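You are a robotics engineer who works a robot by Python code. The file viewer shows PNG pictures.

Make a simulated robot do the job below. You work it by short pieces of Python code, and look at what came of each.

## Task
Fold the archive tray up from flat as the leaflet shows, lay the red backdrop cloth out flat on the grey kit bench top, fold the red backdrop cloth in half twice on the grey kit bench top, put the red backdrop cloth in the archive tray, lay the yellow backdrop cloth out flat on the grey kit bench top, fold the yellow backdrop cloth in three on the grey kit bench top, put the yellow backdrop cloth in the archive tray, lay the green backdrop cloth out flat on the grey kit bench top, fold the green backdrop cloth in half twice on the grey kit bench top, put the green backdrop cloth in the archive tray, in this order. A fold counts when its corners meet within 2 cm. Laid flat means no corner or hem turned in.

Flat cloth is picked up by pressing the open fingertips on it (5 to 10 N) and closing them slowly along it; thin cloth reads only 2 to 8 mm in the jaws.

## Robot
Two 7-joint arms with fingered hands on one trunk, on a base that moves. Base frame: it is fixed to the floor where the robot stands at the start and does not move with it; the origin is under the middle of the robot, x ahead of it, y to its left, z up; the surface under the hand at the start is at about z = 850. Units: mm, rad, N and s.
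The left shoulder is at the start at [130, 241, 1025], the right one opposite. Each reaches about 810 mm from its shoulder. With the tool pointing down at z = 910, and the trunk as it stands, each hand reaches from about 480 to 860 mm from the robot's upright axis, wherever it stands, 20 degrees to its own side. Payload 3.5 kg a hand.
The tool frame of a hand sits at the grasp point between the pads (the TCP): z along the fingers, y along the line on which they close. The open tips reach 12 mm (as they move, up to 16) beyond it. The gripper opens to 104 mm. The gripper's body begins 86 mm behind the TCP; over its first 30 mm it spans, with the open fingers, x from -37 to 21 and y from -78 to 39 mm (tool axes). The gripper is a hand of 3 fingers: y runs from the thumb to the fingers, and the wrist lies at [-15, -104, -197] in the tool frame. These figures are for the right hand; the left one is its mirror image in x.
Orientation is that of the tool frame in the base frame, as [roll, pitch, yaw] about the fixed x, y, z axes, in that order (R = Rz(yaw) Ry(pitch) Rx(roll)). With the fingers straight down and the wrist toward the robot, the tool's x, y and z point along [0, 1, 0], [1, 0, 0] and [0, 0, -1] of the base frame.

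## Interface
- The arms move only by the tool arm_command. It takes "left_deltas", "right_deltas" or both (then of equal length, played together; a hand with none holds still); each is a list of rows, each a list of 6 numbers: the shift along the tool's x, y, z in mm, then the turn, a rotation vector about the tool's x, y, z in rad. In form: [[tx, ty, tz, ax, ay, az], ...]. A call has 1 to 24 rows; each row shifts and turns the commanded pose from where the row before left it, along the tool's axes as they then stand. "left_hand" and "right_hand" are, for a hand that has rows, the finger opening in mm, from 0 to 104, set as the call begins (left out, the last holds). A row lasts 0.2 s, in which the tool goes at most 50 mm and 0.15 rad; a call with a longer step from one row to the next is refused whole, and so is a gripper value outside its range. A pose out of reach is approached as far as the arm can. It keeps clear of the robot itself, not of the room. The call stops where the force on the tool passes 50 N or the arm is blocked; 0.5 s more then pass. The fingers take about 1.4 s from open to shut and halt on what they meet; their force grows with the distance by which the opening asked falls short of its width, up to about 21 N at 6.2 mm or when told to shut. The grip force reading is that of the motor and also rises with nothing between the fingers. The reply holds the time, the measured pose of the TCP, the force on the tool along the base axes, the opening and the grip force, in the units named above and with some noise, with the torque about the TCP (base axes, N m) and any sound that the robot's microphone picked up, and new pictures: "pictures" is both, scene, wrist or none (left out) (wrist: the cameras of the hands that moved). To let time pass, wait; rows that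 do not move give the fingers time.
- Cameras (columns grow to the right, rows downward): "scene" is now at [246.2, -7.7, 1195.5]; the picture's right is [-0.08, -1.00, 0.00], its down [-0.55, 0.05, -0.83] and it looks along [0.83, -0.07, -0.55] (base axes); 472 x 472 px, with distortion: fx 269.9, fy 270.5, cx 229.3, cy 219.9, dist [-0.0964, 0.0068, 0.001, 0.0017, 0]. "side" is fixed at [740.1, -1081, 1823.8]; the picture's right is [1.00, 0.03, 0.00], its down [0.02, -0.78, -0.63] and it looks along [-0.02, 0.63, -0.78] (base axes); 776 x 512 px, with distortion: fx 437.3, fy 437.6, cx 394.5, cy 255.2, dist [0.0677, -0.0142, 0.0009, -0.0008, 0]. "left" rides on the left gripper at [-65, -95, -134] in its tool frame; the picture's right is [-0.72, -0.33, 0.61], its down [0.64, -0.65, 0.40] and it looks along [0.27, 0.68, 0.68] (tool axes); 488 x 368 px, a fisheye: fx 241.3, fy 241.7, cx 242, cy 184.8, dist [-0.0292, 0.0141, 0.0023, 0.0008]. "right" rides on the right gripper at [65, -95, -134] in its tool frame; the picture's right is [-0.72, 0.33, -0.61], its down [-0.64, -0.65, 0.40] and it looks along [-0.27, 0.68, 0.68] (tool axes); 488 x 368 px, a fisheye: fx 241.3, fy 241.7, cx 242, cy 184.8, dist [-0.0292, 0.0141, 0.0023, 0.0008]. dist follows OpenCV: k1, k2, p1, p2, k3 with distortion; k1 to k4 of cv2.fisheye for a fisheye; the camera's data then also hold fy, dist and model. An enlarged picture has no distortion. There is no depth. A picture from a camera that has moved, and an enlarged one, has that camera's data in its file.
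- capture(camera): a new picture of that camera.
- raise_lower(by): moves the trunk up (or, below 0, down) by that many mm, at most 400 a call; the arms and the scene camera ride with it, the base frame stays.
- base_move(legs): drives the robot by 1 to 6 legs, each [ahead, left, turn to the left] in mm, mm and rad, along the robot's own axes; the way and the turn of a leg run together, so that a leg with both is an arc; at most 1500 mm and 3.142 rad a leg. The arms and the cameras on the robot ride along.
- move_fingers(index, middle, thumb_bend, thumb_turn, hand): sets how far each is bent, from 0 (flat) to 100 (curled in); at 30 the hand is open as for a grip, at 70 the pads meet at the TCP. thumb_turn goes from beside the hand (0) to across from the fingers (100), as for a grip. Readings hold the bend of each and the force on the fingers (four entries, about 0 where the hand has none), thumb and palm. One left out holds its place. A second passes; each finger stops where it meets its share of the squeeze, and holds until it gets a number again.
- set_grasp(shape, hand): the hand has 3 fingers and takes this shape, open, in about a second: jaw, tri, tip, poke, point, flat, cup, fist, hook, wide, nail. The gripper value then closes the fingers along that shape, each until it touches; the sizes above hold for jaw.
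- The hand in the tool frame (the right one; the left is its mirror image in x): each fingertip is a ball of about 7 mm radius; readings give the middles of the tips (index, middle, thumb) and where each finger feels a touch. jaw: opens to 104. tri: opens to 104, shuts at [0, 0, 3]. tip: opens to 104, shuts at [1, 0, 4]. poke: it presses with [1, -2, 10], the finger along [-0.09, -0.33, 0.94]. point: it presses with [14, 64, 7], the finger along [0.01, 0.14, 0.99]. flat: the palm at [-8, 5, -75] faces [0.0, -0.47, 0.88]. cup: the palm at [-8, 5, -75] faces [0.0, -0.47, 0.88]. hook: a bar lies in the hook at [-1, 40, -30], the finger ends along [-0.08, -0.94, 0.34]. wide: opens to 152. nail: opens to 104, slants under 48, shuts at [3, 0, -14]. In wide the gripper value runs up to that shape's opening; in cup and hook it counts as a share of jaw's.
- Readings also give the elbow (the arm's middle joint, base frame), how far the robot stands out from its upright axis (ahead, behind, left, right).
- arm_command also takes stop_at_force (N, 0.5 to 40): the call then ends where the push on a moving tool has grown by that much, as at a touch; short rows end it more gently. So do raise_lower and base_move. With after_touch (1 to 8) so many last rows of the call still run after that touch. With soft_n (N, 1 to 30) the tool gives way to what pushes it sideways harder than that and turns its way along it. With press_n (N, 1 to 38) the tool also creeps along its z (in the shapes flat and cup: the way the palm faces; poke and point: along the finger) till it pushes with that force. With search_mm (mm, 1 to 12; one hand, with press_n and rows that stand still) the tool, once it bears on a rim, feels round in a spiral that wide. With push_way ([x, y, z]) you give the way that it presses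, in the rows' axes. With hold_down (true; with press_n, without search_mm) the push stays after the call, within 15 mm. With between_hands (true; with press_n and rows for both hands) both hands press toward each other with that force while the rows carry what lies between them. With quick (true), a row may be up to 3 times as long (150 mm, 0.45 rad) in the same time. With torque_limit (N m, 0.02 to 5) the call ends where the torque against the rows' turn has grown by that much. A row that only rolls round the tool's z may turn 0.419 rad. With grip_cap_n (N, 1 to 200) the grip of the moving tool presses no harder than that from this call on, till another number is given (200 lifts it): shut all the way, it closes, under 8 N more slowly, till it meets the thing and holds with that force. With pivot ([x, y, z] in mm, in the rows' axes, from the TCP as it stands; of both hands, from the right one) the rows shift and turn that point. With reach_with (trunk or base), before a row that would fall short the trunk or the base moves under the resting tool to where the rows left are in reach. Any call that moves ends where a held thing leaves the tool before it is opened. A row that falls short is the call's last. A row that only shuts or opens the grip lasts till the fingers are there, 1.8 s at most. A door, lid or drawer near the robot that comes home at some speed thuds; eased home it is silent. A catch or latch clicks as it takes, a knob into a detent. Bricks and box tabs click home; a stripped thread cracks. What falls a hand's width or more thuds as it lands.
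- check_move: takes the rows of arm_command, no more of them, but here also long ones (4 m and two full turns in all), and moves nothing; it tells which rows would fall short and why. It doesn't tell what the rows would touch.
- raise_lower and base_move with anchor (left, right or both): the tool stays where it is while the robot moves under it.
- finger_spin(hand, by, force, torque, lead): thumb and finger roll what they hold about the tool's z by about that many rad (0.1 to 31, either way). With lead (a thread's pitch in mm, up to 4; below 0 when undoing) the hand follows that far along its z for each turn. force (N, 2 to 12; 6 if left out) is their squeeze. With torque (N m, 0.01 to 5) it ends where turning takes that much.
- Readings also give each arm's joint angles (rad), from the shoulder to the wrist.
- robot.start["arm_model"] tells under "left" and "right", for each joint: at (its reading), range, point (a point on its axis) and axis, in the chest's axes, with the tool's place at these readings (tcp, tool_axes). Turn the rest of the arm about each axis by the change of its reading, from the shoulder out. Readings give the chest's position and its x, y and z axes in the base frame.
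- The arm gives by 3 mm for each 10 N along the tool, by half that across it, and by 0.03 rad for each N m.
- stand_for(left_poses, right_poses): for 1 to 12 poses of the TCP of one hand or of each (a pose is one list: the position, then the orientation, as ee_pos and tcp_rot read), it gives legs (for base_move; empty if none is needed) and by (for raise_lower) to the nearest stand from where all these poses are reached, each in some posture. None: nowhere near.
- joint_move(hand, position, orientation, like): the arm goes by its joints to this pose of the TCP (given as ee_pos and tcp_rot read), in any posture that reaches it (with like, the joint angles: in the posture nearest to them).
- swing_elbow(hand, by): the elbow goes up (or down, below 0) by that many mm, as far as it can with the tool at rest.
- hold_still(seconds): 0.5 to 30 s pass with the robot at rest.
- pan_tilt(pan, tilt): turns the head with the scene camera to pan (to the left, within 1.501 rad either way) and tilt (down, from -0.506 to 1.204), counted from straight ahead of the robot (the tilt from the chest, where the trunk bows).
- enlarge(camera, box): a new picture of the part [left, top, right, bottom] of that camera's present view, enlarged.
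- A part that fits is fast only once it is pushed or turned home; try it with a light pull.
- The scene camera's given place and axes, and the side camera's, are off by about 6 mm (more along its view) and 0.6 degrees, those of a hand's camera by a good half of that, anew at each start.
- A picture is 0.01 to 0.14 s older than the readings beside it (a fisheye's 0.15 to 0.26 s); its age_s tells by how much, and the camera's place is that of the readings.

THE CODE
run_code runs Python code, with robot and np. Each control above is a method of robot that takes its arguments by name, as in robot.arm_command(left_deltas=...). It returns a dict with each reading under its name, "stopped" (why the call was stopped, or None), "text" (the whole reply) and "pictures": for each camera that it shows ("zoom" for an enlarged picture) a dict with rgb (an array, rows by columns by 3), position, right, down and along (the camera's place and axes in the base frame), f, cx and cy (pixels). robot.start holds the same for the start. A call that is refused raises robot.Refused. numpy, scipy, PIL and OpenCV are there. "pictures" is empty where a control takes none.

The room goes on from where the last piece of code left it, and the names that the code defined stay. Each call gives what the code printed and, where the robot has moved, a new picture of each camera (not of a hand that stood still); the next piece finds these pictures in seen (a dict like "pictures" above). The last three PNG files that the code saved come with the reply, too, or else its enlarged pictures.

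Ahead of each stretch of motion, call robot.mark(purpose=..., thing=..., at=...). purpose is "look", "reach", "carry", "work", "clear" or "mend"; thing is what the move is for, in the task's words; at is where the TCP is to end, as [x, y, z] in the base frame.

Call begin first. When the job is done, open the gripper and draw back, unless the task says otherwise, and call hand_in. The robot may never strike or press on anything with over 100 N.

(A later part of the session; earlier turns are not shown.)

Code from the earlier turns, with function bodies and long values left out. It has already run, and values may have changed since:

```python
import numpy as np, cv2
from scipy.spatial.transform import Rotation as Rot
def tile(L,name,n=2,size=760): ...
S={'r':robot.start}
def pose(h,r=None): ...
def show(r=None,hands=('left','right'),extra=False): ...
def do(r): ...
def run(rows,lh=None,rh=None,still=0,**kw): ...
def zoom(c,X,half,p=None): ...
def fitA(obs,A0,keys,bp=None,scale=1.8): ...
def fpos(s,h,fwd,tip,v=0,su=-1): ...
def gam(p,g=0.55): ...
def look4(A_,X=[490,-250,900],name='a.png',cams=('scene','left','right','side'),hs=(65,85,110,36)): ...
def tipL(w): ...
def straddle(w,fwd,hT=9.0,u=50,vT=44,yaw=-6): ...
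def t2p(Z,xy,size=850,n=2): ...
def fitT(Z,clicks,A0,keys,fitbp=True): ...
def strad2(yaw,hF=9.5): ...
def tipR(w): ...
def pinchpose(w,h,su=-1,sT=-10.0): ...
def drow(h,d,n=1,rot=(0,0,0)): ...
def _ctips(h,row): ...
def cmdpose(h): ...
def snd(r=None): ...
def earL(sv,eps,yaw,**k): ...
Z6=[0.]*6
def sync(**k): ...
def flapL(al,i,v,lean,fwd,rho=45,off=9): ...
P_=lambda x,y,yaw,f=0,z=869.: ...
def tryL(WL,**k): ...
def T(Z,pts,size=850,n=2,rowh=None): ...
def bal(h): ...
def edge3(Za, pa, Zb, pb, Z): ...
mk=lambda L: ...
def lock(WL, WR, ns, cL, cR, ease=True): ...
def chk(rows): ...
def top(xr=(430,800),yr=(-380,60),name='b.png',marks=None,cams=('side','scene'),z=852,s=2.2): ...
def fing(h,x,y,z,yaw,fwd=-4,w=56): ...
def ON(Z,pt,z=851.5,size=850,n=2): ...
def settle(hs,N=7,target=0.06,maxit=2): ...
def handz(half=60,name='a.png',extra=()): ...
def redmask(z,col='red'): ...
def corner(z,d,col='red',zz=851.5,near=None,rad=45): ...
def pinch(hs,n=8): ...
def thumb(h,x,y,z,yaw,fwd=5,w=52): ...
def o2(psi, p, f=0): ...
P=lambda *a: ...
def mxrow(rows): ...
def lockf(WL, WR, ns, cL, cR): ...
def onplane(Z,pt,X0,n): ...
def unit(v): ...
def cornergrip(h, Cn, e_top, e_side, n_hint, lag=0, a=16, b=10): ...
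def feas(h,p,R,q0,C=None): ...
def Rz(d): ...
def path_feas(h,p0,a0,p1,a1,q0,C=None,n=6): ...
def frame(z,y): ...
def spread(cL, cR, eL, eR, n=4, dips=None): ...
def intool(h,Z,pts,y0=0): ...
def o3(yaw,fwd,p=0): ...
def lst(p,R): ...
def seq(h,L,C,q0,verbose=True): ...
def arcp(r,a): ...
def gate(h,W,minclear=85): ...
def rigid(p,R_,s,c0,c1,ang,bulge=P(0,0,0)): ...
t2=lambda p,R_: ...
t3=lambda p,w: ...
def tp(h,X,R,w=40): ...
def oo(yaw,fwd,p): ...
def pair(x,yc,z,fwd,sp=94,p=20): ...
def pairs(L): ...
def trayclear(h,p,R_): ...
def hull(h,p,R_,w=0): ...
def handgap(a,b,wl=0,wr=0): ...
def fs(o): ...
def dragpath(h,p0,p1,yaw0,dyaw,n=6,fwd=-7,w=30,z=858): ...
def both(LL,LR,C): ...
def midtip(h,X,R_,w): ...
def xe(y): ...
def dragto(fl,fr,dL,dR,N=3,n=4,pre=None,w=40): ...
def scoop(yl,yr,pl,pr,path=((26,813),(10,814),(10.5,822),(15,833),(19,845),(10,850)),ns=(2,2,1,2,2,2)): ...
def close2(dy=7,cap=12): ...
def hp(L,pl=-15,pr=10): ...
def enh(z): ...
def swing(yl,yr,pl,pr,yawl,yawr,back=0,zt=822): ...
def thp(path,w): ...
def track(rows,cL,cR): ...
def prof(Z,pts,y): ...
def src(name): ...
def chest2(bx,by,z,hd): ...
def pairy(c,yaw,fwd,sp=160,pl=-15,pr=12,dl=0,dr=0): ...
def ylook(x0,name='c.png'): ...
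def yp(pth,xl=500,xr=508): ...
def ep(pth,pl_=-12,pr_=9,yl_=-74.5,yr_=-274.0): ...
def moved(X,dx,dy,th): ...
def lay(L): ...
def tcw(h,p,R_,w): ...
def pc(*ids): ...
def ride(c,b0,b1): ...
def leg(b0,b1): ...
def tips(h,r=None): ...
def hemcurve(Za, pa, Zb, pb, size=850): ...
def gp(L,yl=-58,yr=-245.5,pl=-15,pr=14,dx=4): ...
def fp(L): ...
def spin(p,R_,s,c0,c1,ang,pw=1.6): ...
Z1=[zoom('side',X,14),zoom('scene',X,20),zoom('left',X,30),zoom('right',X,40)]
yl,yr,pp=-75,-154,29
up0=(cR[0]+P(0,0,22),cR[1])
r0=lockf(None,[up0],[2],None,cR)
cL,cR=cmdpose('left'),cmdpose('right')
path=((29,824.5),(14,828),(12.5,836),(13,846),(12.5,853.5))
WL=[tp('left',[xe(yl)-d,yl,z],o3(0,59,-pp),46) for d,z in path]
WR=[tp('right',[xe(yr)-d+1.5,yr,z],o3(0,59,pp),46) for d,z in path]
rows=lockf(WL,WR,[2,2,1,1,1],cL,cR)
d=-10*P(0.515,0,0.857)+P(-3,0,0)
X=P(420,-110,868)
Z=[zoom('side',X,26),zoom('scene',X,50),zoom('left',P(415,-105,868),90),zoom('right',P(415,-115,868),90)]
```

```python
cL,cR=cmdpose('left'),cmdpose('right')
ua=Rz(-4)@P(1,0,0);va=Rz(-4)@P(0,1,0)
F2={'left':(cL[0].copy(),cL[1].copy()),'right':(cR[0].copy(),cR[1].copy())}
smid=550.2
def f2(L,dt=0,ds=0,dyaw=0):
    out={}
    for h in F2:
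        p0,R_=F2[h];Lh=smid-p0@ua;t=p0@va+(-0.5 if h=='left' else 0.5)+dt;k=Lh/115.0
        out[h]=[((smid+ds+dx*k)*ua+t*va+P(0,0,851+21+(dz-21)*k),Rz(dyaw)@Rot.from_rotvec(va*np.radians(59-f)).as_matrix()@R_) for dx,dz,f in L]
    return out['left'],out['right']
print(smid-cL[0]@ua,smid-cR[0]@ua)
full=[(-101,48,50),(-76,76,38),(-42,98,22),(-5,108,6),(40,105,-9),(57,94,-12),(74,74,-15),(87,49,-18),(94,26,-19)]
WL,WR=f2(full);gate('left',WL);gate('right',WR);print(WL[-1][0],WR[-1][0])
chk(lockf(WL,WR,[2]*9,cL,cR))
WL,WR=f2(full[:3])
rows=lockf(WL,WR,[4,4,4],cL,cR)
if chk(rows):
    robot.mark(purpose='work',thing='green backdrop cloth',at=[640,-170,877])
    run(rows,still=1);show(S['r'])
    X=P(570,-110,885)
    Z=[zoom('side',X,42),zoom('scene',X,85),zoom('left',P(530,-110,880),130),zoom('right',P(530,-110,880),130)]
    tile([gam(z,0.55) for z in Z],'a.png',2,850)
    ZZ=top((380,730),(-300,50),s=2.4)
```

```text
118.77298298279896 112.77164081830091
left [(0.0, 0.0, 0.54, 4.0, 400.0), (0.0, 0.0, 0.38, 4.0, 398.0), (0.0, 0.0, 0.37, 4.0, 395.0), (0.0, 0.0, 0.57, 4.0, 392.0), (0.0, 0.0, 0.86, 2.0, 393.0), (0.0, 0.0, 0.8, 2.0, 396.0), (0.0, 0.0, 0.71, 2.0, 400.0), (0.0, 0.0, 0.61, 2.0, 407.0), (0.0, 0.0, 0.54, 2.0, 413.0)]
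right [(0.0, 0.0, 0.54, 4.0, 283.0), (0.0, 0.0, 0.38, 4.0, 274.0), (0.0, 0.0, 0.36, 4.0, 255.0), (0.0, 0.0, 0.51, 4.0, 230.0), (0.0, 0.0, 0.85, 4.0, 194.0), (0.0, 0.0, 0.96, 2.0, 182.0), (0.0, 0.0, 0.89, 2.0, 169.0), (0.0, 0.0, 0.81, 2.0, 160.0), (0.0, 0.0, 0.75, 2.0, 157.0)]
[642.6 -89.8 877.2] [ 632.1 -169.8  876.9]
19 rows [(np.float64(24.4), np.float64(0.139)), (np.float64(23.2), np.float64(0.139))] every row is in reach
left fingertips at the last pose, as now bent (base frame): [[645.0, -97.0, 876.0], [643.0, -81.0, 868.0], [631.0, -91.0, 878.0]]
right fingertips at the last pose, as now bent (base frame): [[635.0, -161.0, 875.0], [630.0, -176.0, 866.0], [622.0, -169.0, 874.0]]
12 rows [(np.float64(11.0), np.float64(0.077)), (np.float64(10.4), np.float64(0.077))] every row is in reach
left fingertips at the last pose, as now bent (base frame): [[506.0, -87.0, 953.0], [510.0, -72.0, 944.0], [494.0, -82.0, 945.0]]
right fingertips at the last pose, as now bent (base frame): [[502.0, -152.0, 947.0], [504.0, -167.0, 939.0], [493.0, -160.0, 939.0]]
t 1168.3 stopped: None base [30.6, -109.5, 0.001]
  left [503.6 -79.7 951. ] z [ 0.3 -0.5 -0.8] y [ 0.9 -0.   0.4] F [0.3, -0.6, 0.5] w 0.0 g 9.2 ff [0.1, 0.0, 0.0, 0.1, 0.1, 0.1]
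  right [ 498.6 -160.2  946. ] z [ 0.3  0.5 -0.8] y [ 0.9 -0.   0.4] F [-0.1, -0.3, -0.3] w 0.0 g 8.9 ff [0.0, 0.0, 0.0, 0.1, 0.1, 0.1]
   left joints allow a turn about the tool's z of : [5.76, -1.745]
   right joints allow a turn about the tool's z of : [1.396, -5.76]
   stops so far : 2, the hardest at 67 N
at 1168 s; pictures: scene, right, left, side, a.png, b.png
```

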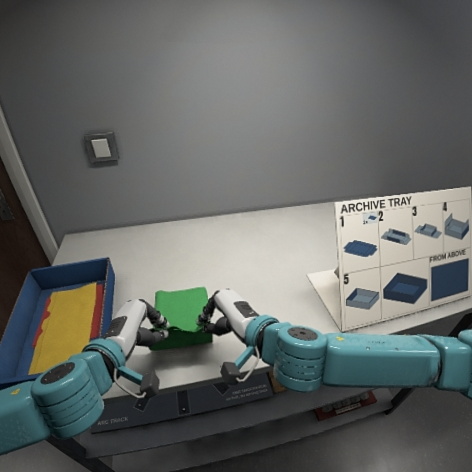

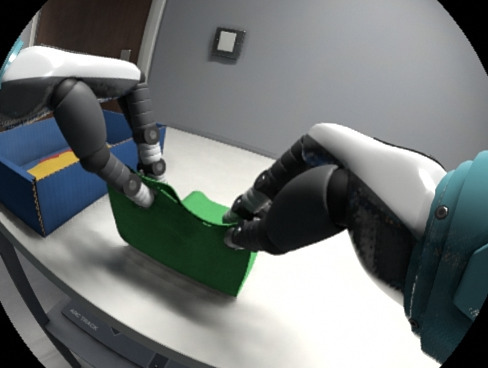

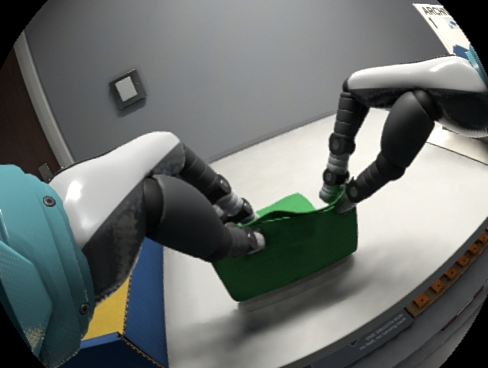

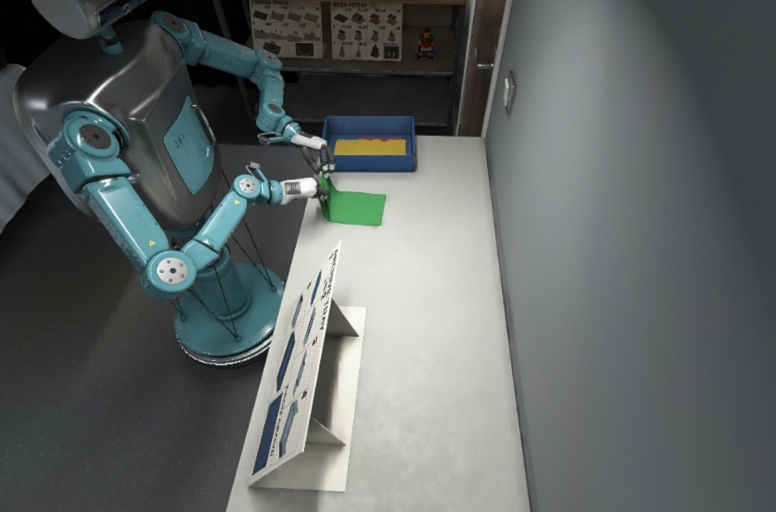

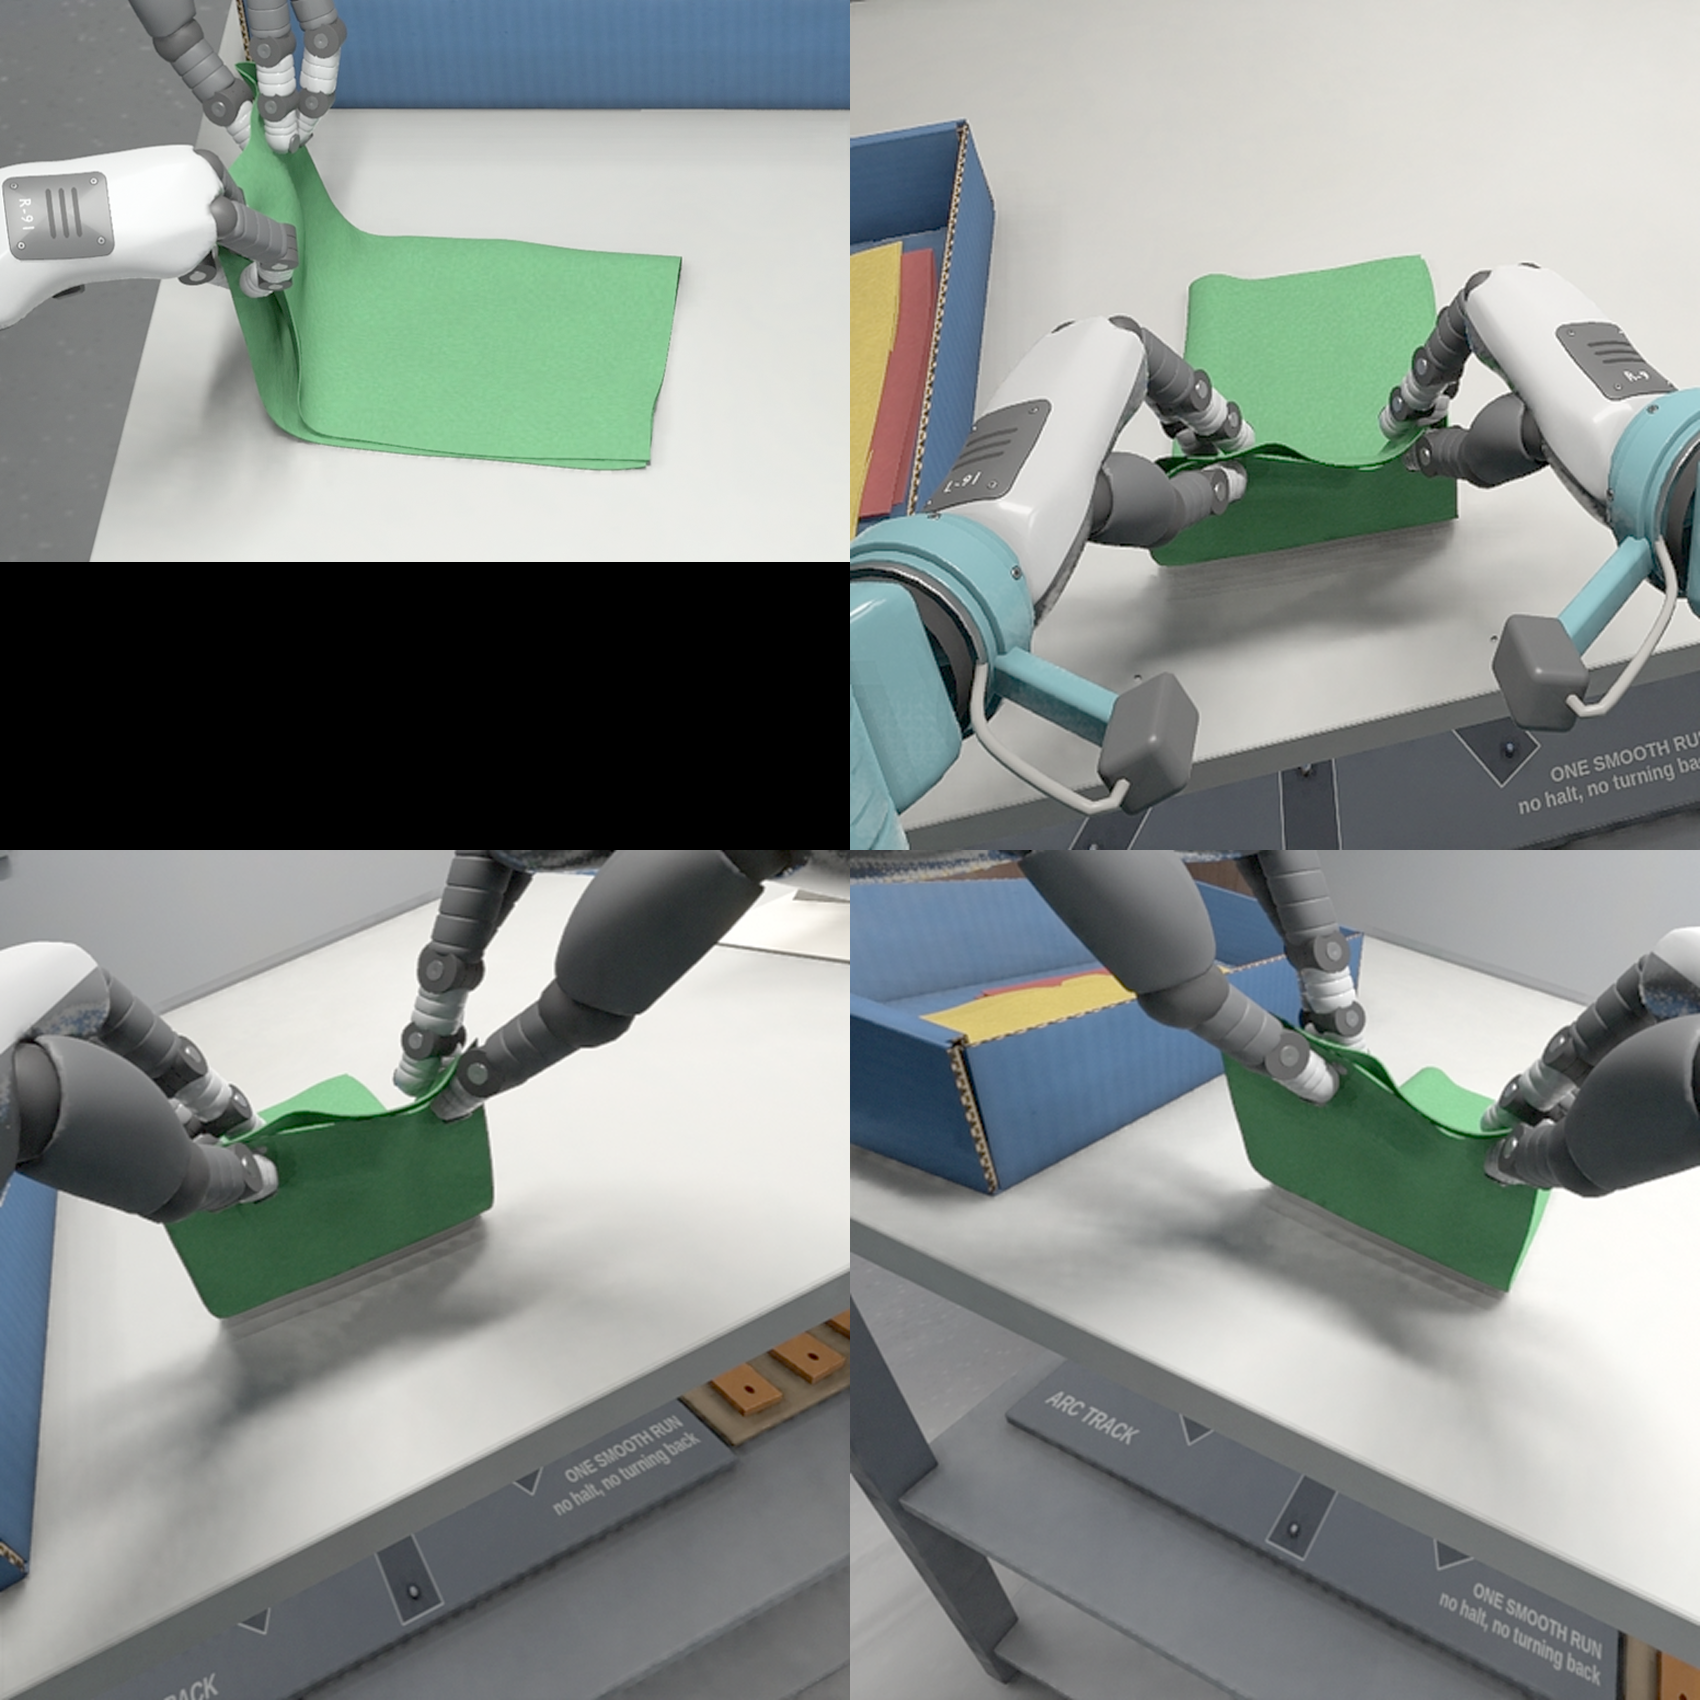

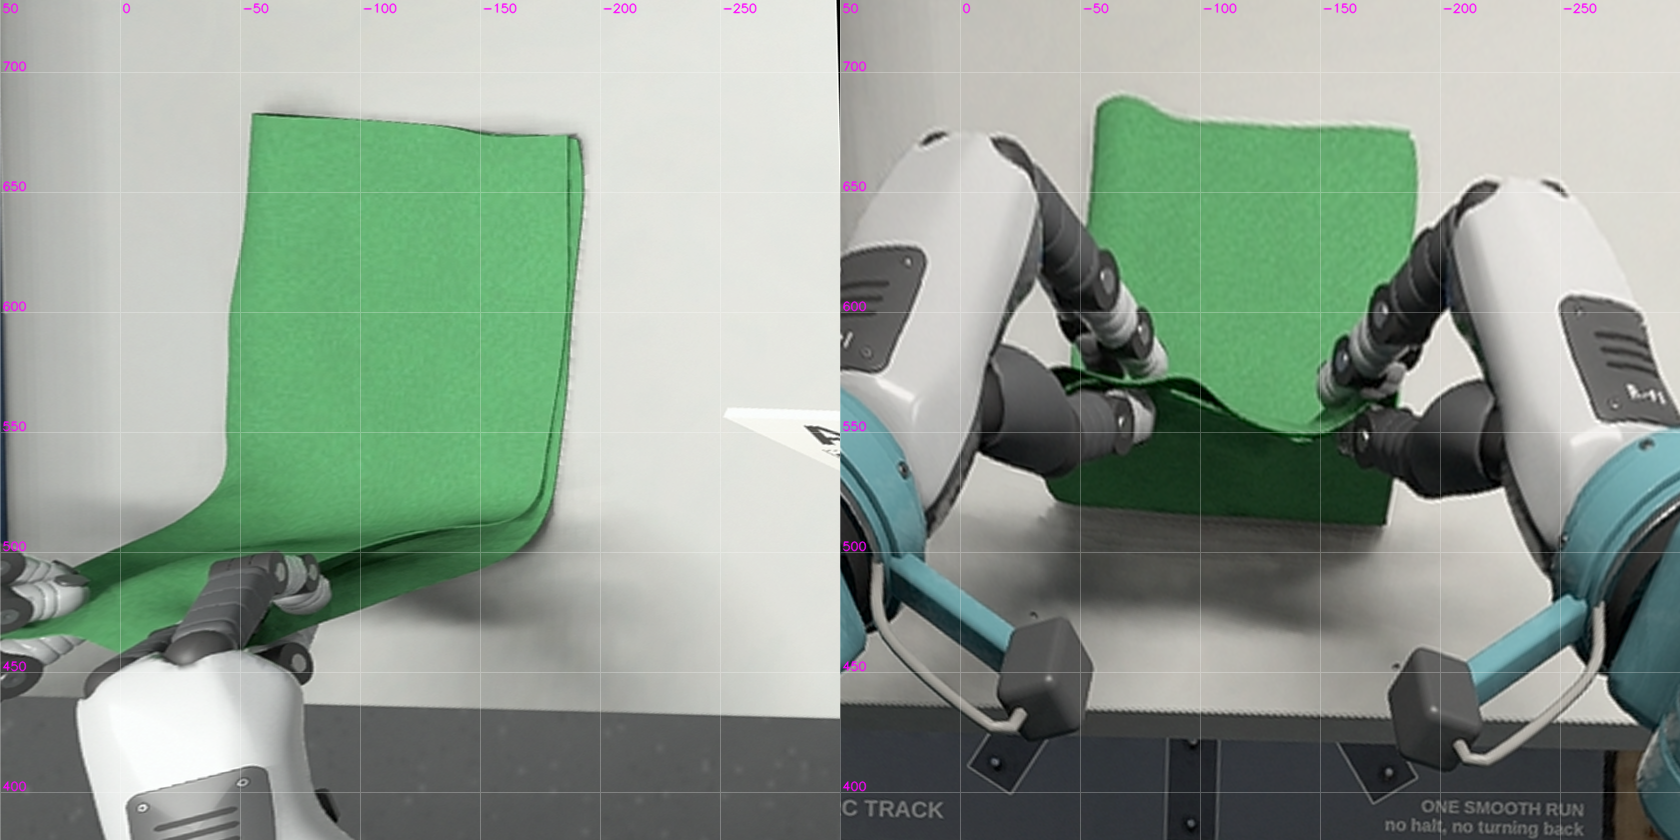

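```python
cL,cR=cmdpose('left'),cmdpose('right')
WL,WR=f2([(-5,109,6),(40,106,-9),(57,95,-12)])
rows=lockf(WL,WR,[4,4,3],cL,cR)
def look2(X=P(600,-120,880)):
    global Z,Z1
    Z=[zoom('side',X,36),zoom('scene',P(570,-115,880),70),zoom('left',P(560,-110,870),110),zoom('right',P(560,-110,870),110)]
    tile([gam(z,0.55) for z in Z],'a.png',2,850)
    Y=P(545,-178,860);Y2=P(550,-48,860)
    Z1=[zoom('side',Y,12),zoom('left',Y,26),zoom('right',Y,32),zoom('right',Y2,26)]
    tile([gam(z,0.55) for z in Z1],'b.png',2,850)
if chk(rows):
    run(rows,still=1);show(S['r'])
    look2()
```

```text
11 rows [(np.float64(12.9), np.float64(0.077)), (np.float64(12.3), np.float64(0.077))] every row is in reach
left fingertips at the last pose, as now bent (base frame): [[607.0, -94.0, 947.0], [606.0, -78.0, 938.0], [593.0, -88.0, 947.0]]
right fingertips at the last pose, as now bent (base frame): [[599.0, -160.0, 944.0], [596.0, -174.0, 935.0], [587.0, -167.0, 941.0]]
t 1171.0 stopped: None base [30.6, -109.5, 0.001]
  left [605.  -86.4 949. ] z [-0.2 -0.4 -0.9] y [ 1.  -0.  -0.2] F [-0.4, -0.9, -0.8] w 0.0 g 8.8 ff [0.0, 0.0, 0.0, 0.0, 0.1, 0.0]
  right [ 596.4 -166.4  944.8] z [-0.2  0.6 -0.8] y [ 1.  -0.  -0.2] F [0.0, 0.3, -0.3] w 0.0 g 9.4 ff [0.0, 0.1, 0.0, 0.0, 0.1, 0.1]
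   left joints allow a turn about the tool's z of : [1.396, -1.222]
   right joints allow a turn about the tool's z of : [1.571, -1.571]
   stops so far : 2, the hardest at 67 N
at 1171 s; pictures: scene, right, left, side, a.png, b.png
```

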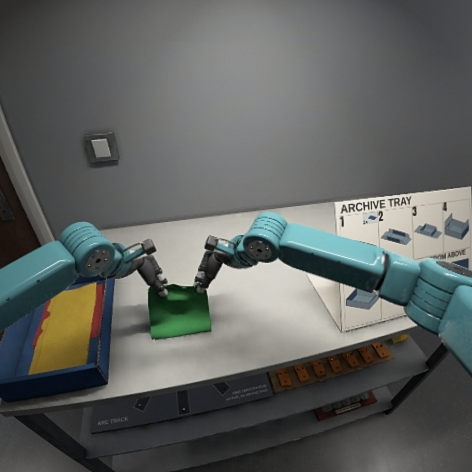

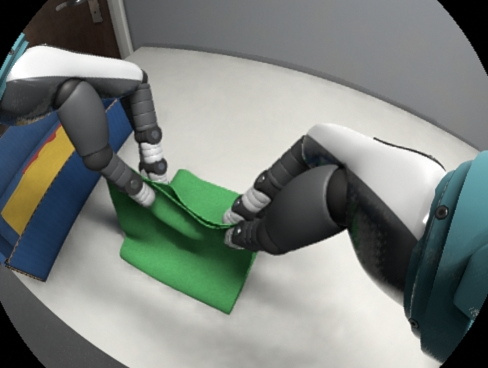

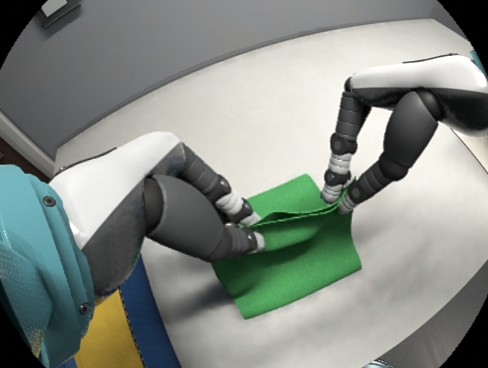

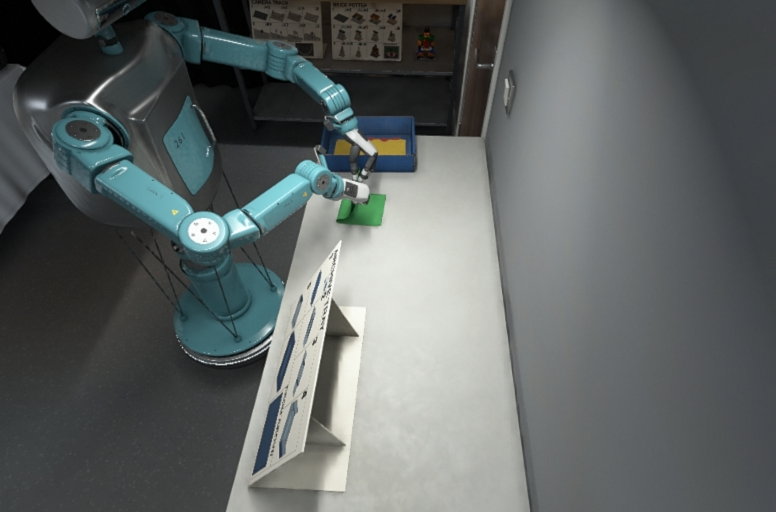

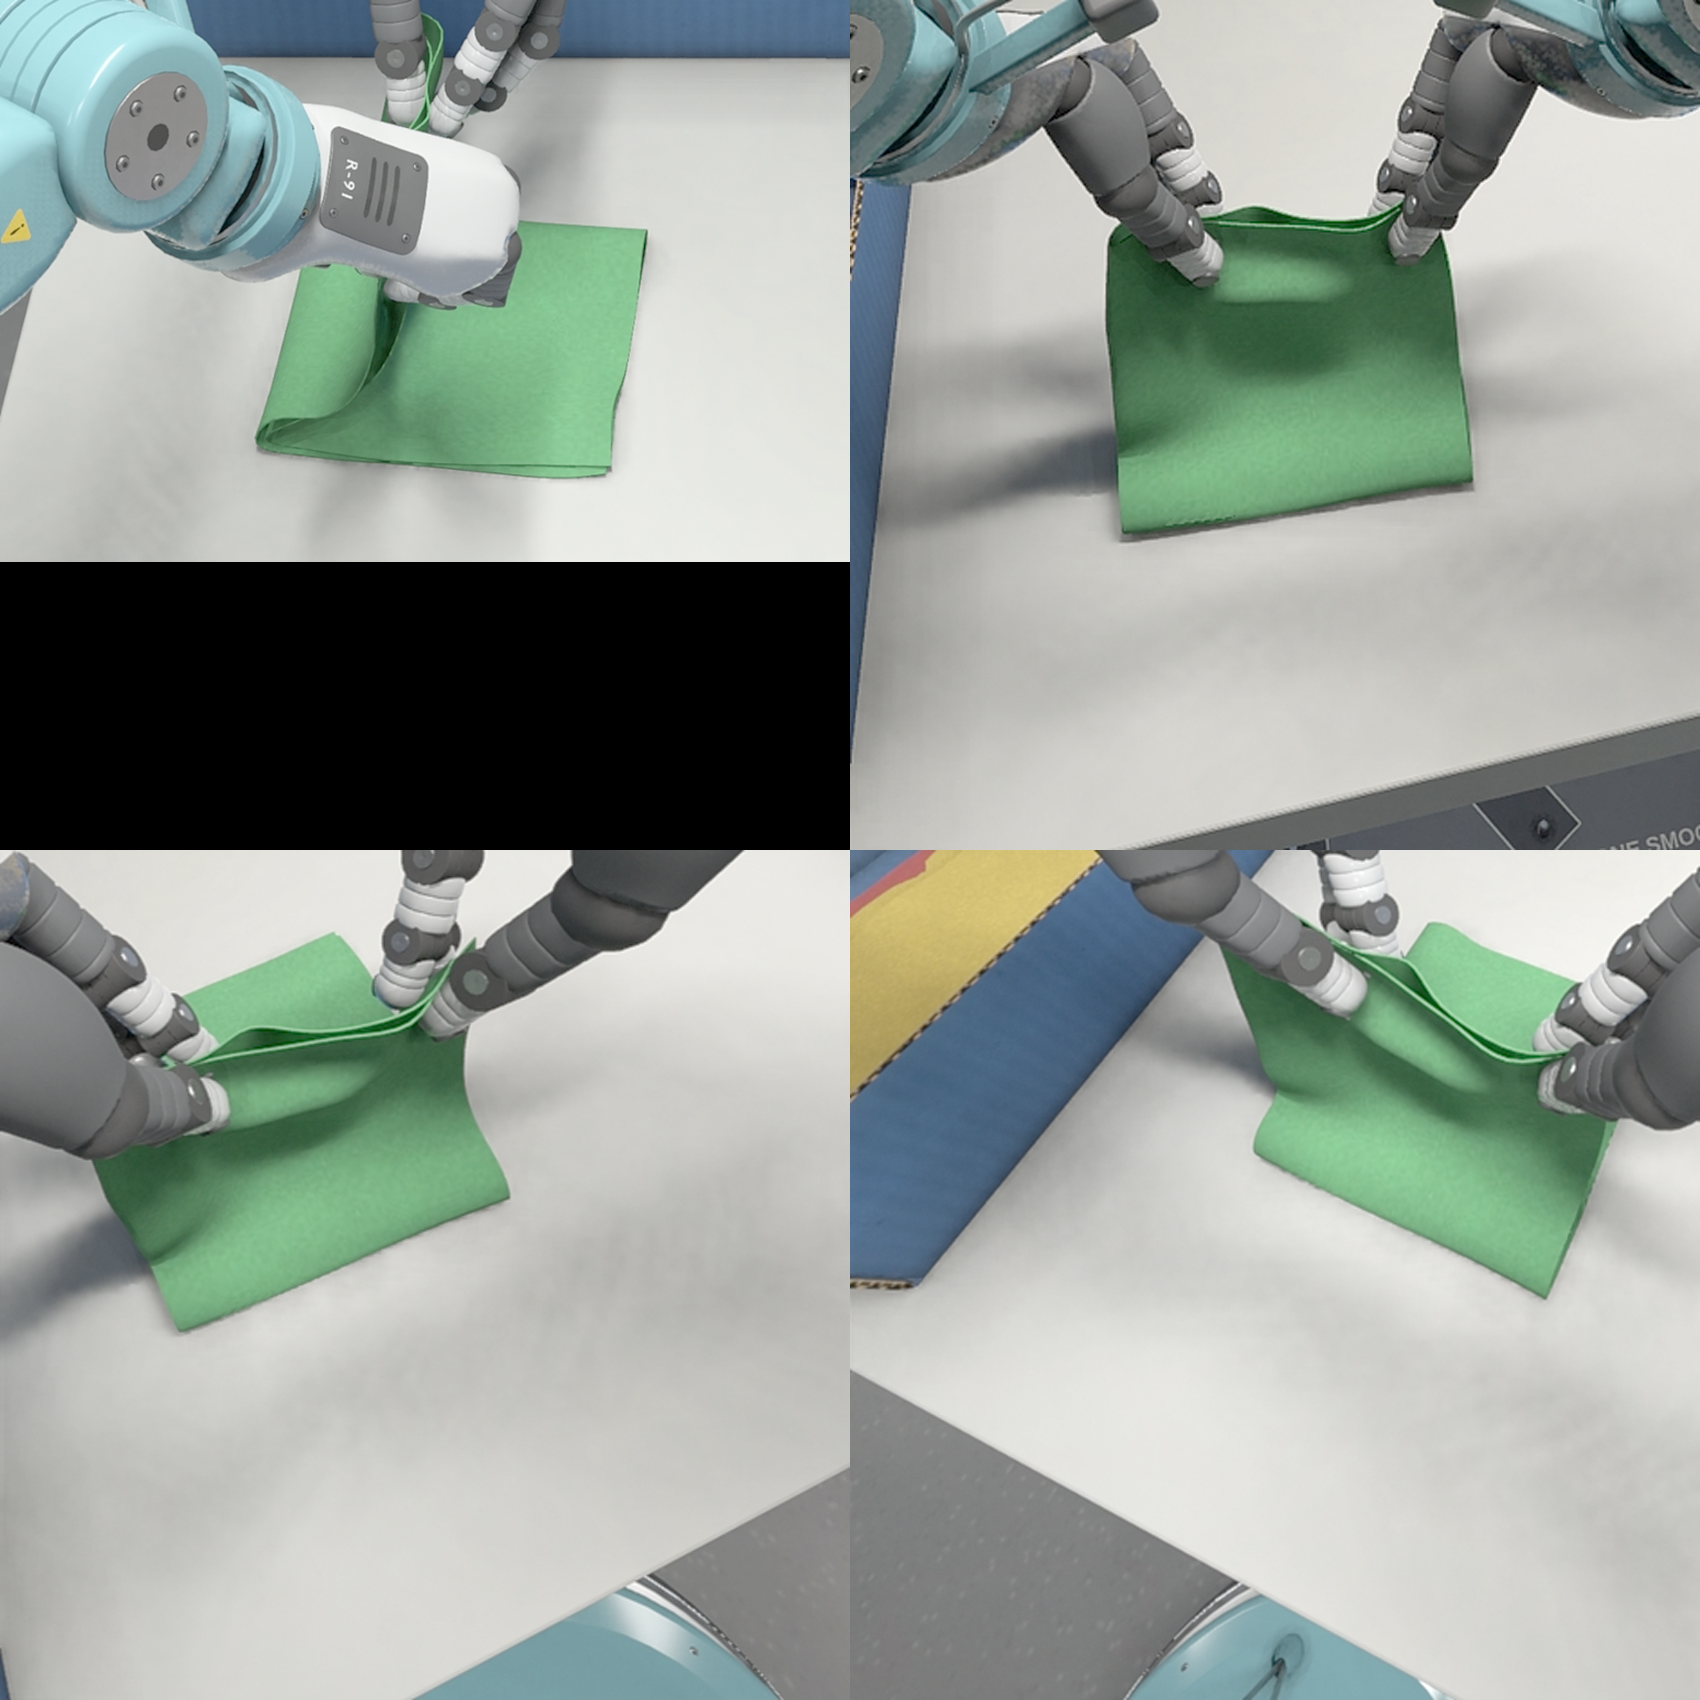

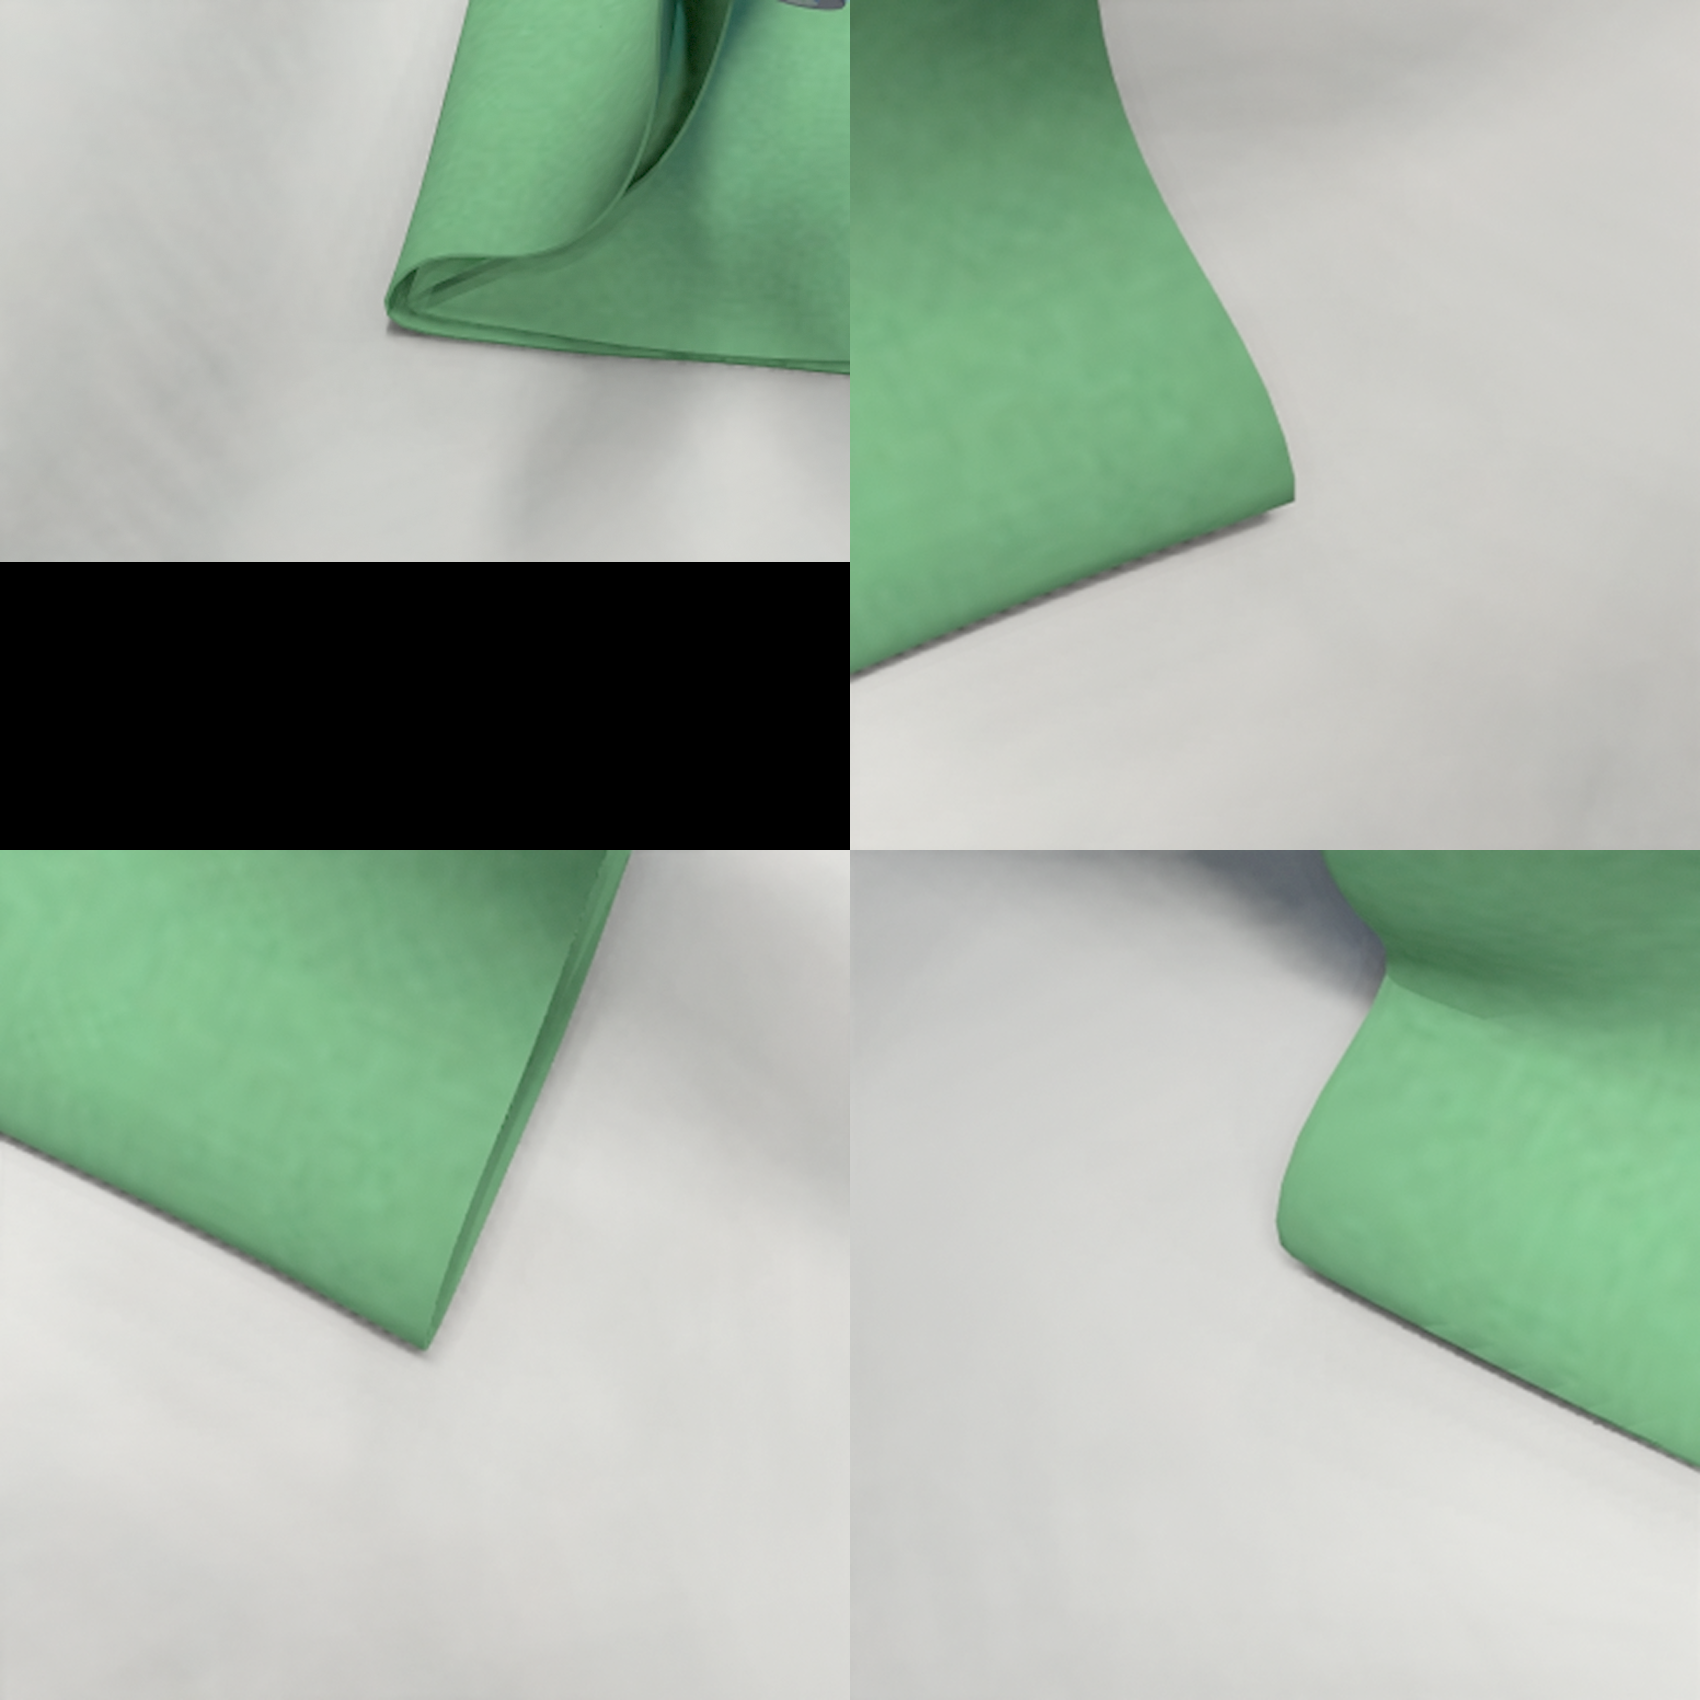

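```python
src('prof')
fr=T(Z1,[(386,305),(1294,497),(427,1348)])
fl=T(Z,[(1123,532),(178,1330),(1255,1152)])
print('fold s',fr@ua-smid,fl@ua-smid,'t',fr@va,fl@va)
a=ON(Z,(606,475),852);b=ON(Z,(611,469),854)
c=T(Z,[(611,468),(335,933)])
prof(Z1,[(848,372),(600,352),(450,338),(400,325),(386,305),(395,282),(425,260),(480,256),(530,256),(580,240),(620,200),(650,120),(660,20)],-176)
ZZ=top((480,730),(-250,0),s=3)
```

```text
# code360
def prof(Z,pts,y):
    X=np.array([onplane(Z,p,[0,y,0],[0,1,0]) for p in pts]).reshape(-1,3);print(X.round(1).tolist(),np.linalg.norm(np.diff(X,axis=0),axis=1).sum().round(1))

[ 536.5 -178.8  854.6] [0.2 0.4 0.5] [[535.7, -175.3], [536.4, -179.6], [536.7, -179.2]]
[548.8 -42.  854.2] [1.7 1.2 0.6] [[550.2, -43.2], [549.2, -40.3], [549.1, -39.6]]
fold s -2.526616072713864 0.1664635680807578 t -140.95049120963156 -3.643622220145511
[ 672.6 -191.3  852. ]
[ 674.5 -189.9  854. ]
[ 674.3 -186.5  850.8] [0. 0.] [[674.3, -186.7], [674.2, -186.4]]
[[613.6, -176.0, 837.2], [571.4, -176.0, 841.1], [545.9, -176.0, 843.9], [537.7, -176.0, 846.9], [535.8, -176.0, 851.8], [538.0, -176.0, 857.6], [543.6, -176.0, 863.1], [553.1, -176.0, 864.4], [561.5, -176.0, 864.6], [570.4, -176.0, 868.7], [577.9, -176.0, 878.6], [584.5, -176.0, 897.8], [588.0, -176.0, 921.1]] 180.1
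at 1171 s; pictures: b.png
```

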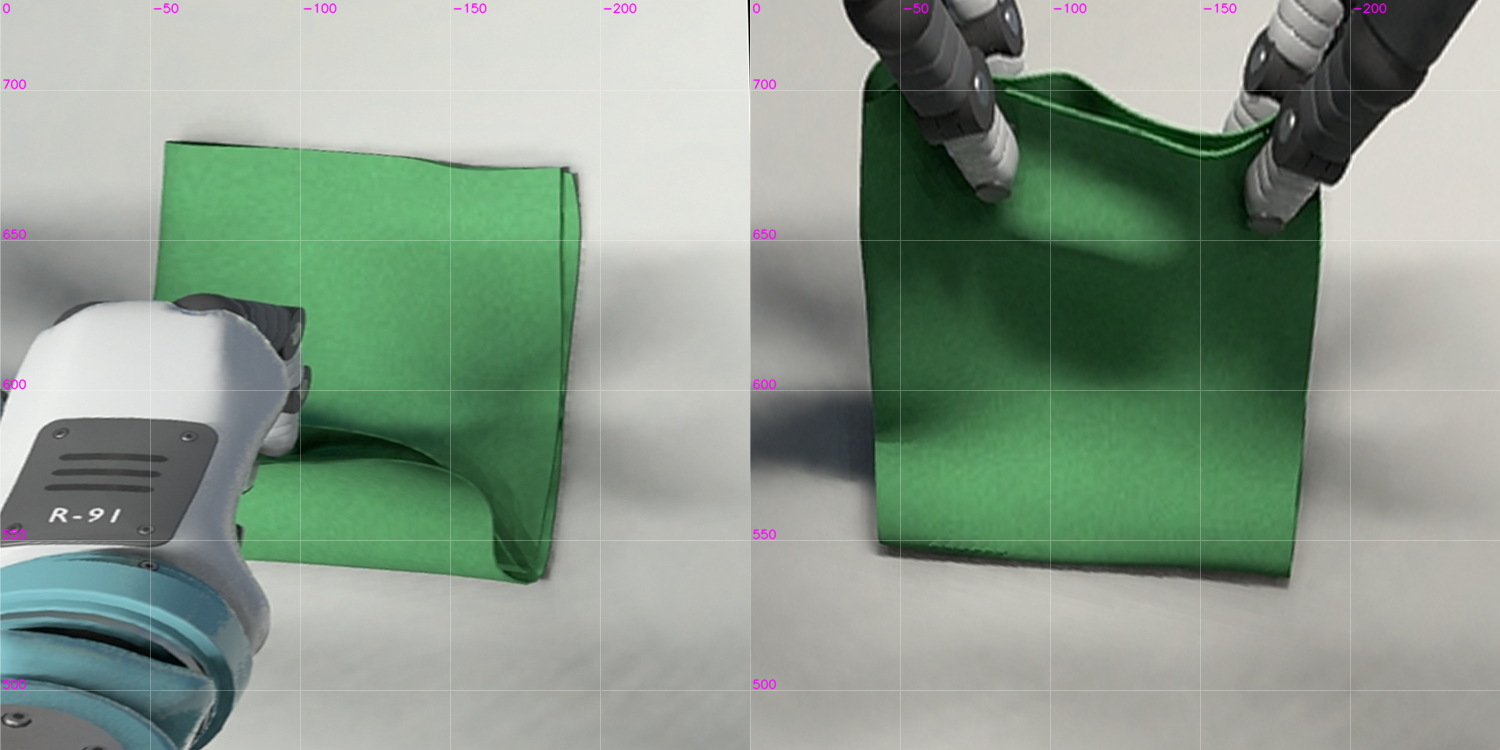

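```python
E=edge3(Z1,[(1294,497),(1280,425),(1240,335),(1190,250),(1140,160),(1110,70),(1098,5)],Z1,[(386,305),(395,282),(425,260),(480,256),(530,256),(580,240),(620,200),(650,120),(660,20)],Z1)
pr=pose('right')[0]
Z2=[zoom('side',pr,14),zoom('scene',pr,22),zoom('left',pr,36),zoom('right',pr,40)]
tile([gam(z,0.55) for z in Z2],'a.png',2,850)
pl=pose('left')[0]+P(0,12,0)
Z3=[zoom('side',pl,14),zoom('scene',pl,26),zoom('left',pl,50),zoom('right',pl,36)]
tile([gam(z,0.55) for z in Z3],'b.png',2,850)
```

```text
[ 536.5 -178.3  854.7] 0.0
[ 541.8 -178.2  863.1] 0.1
[ 549.1 -178.8  866.7] 0.1
[ 556.8 -179.3  867.9] 0.0
[ 564.9 -179.8  869.8] 0.0
[ 571.9 -180.8  874.5] 0.1
[ 576.3 -181.1  880.5] 0.1
at 1171 s; pictures: a.png, b.png
```

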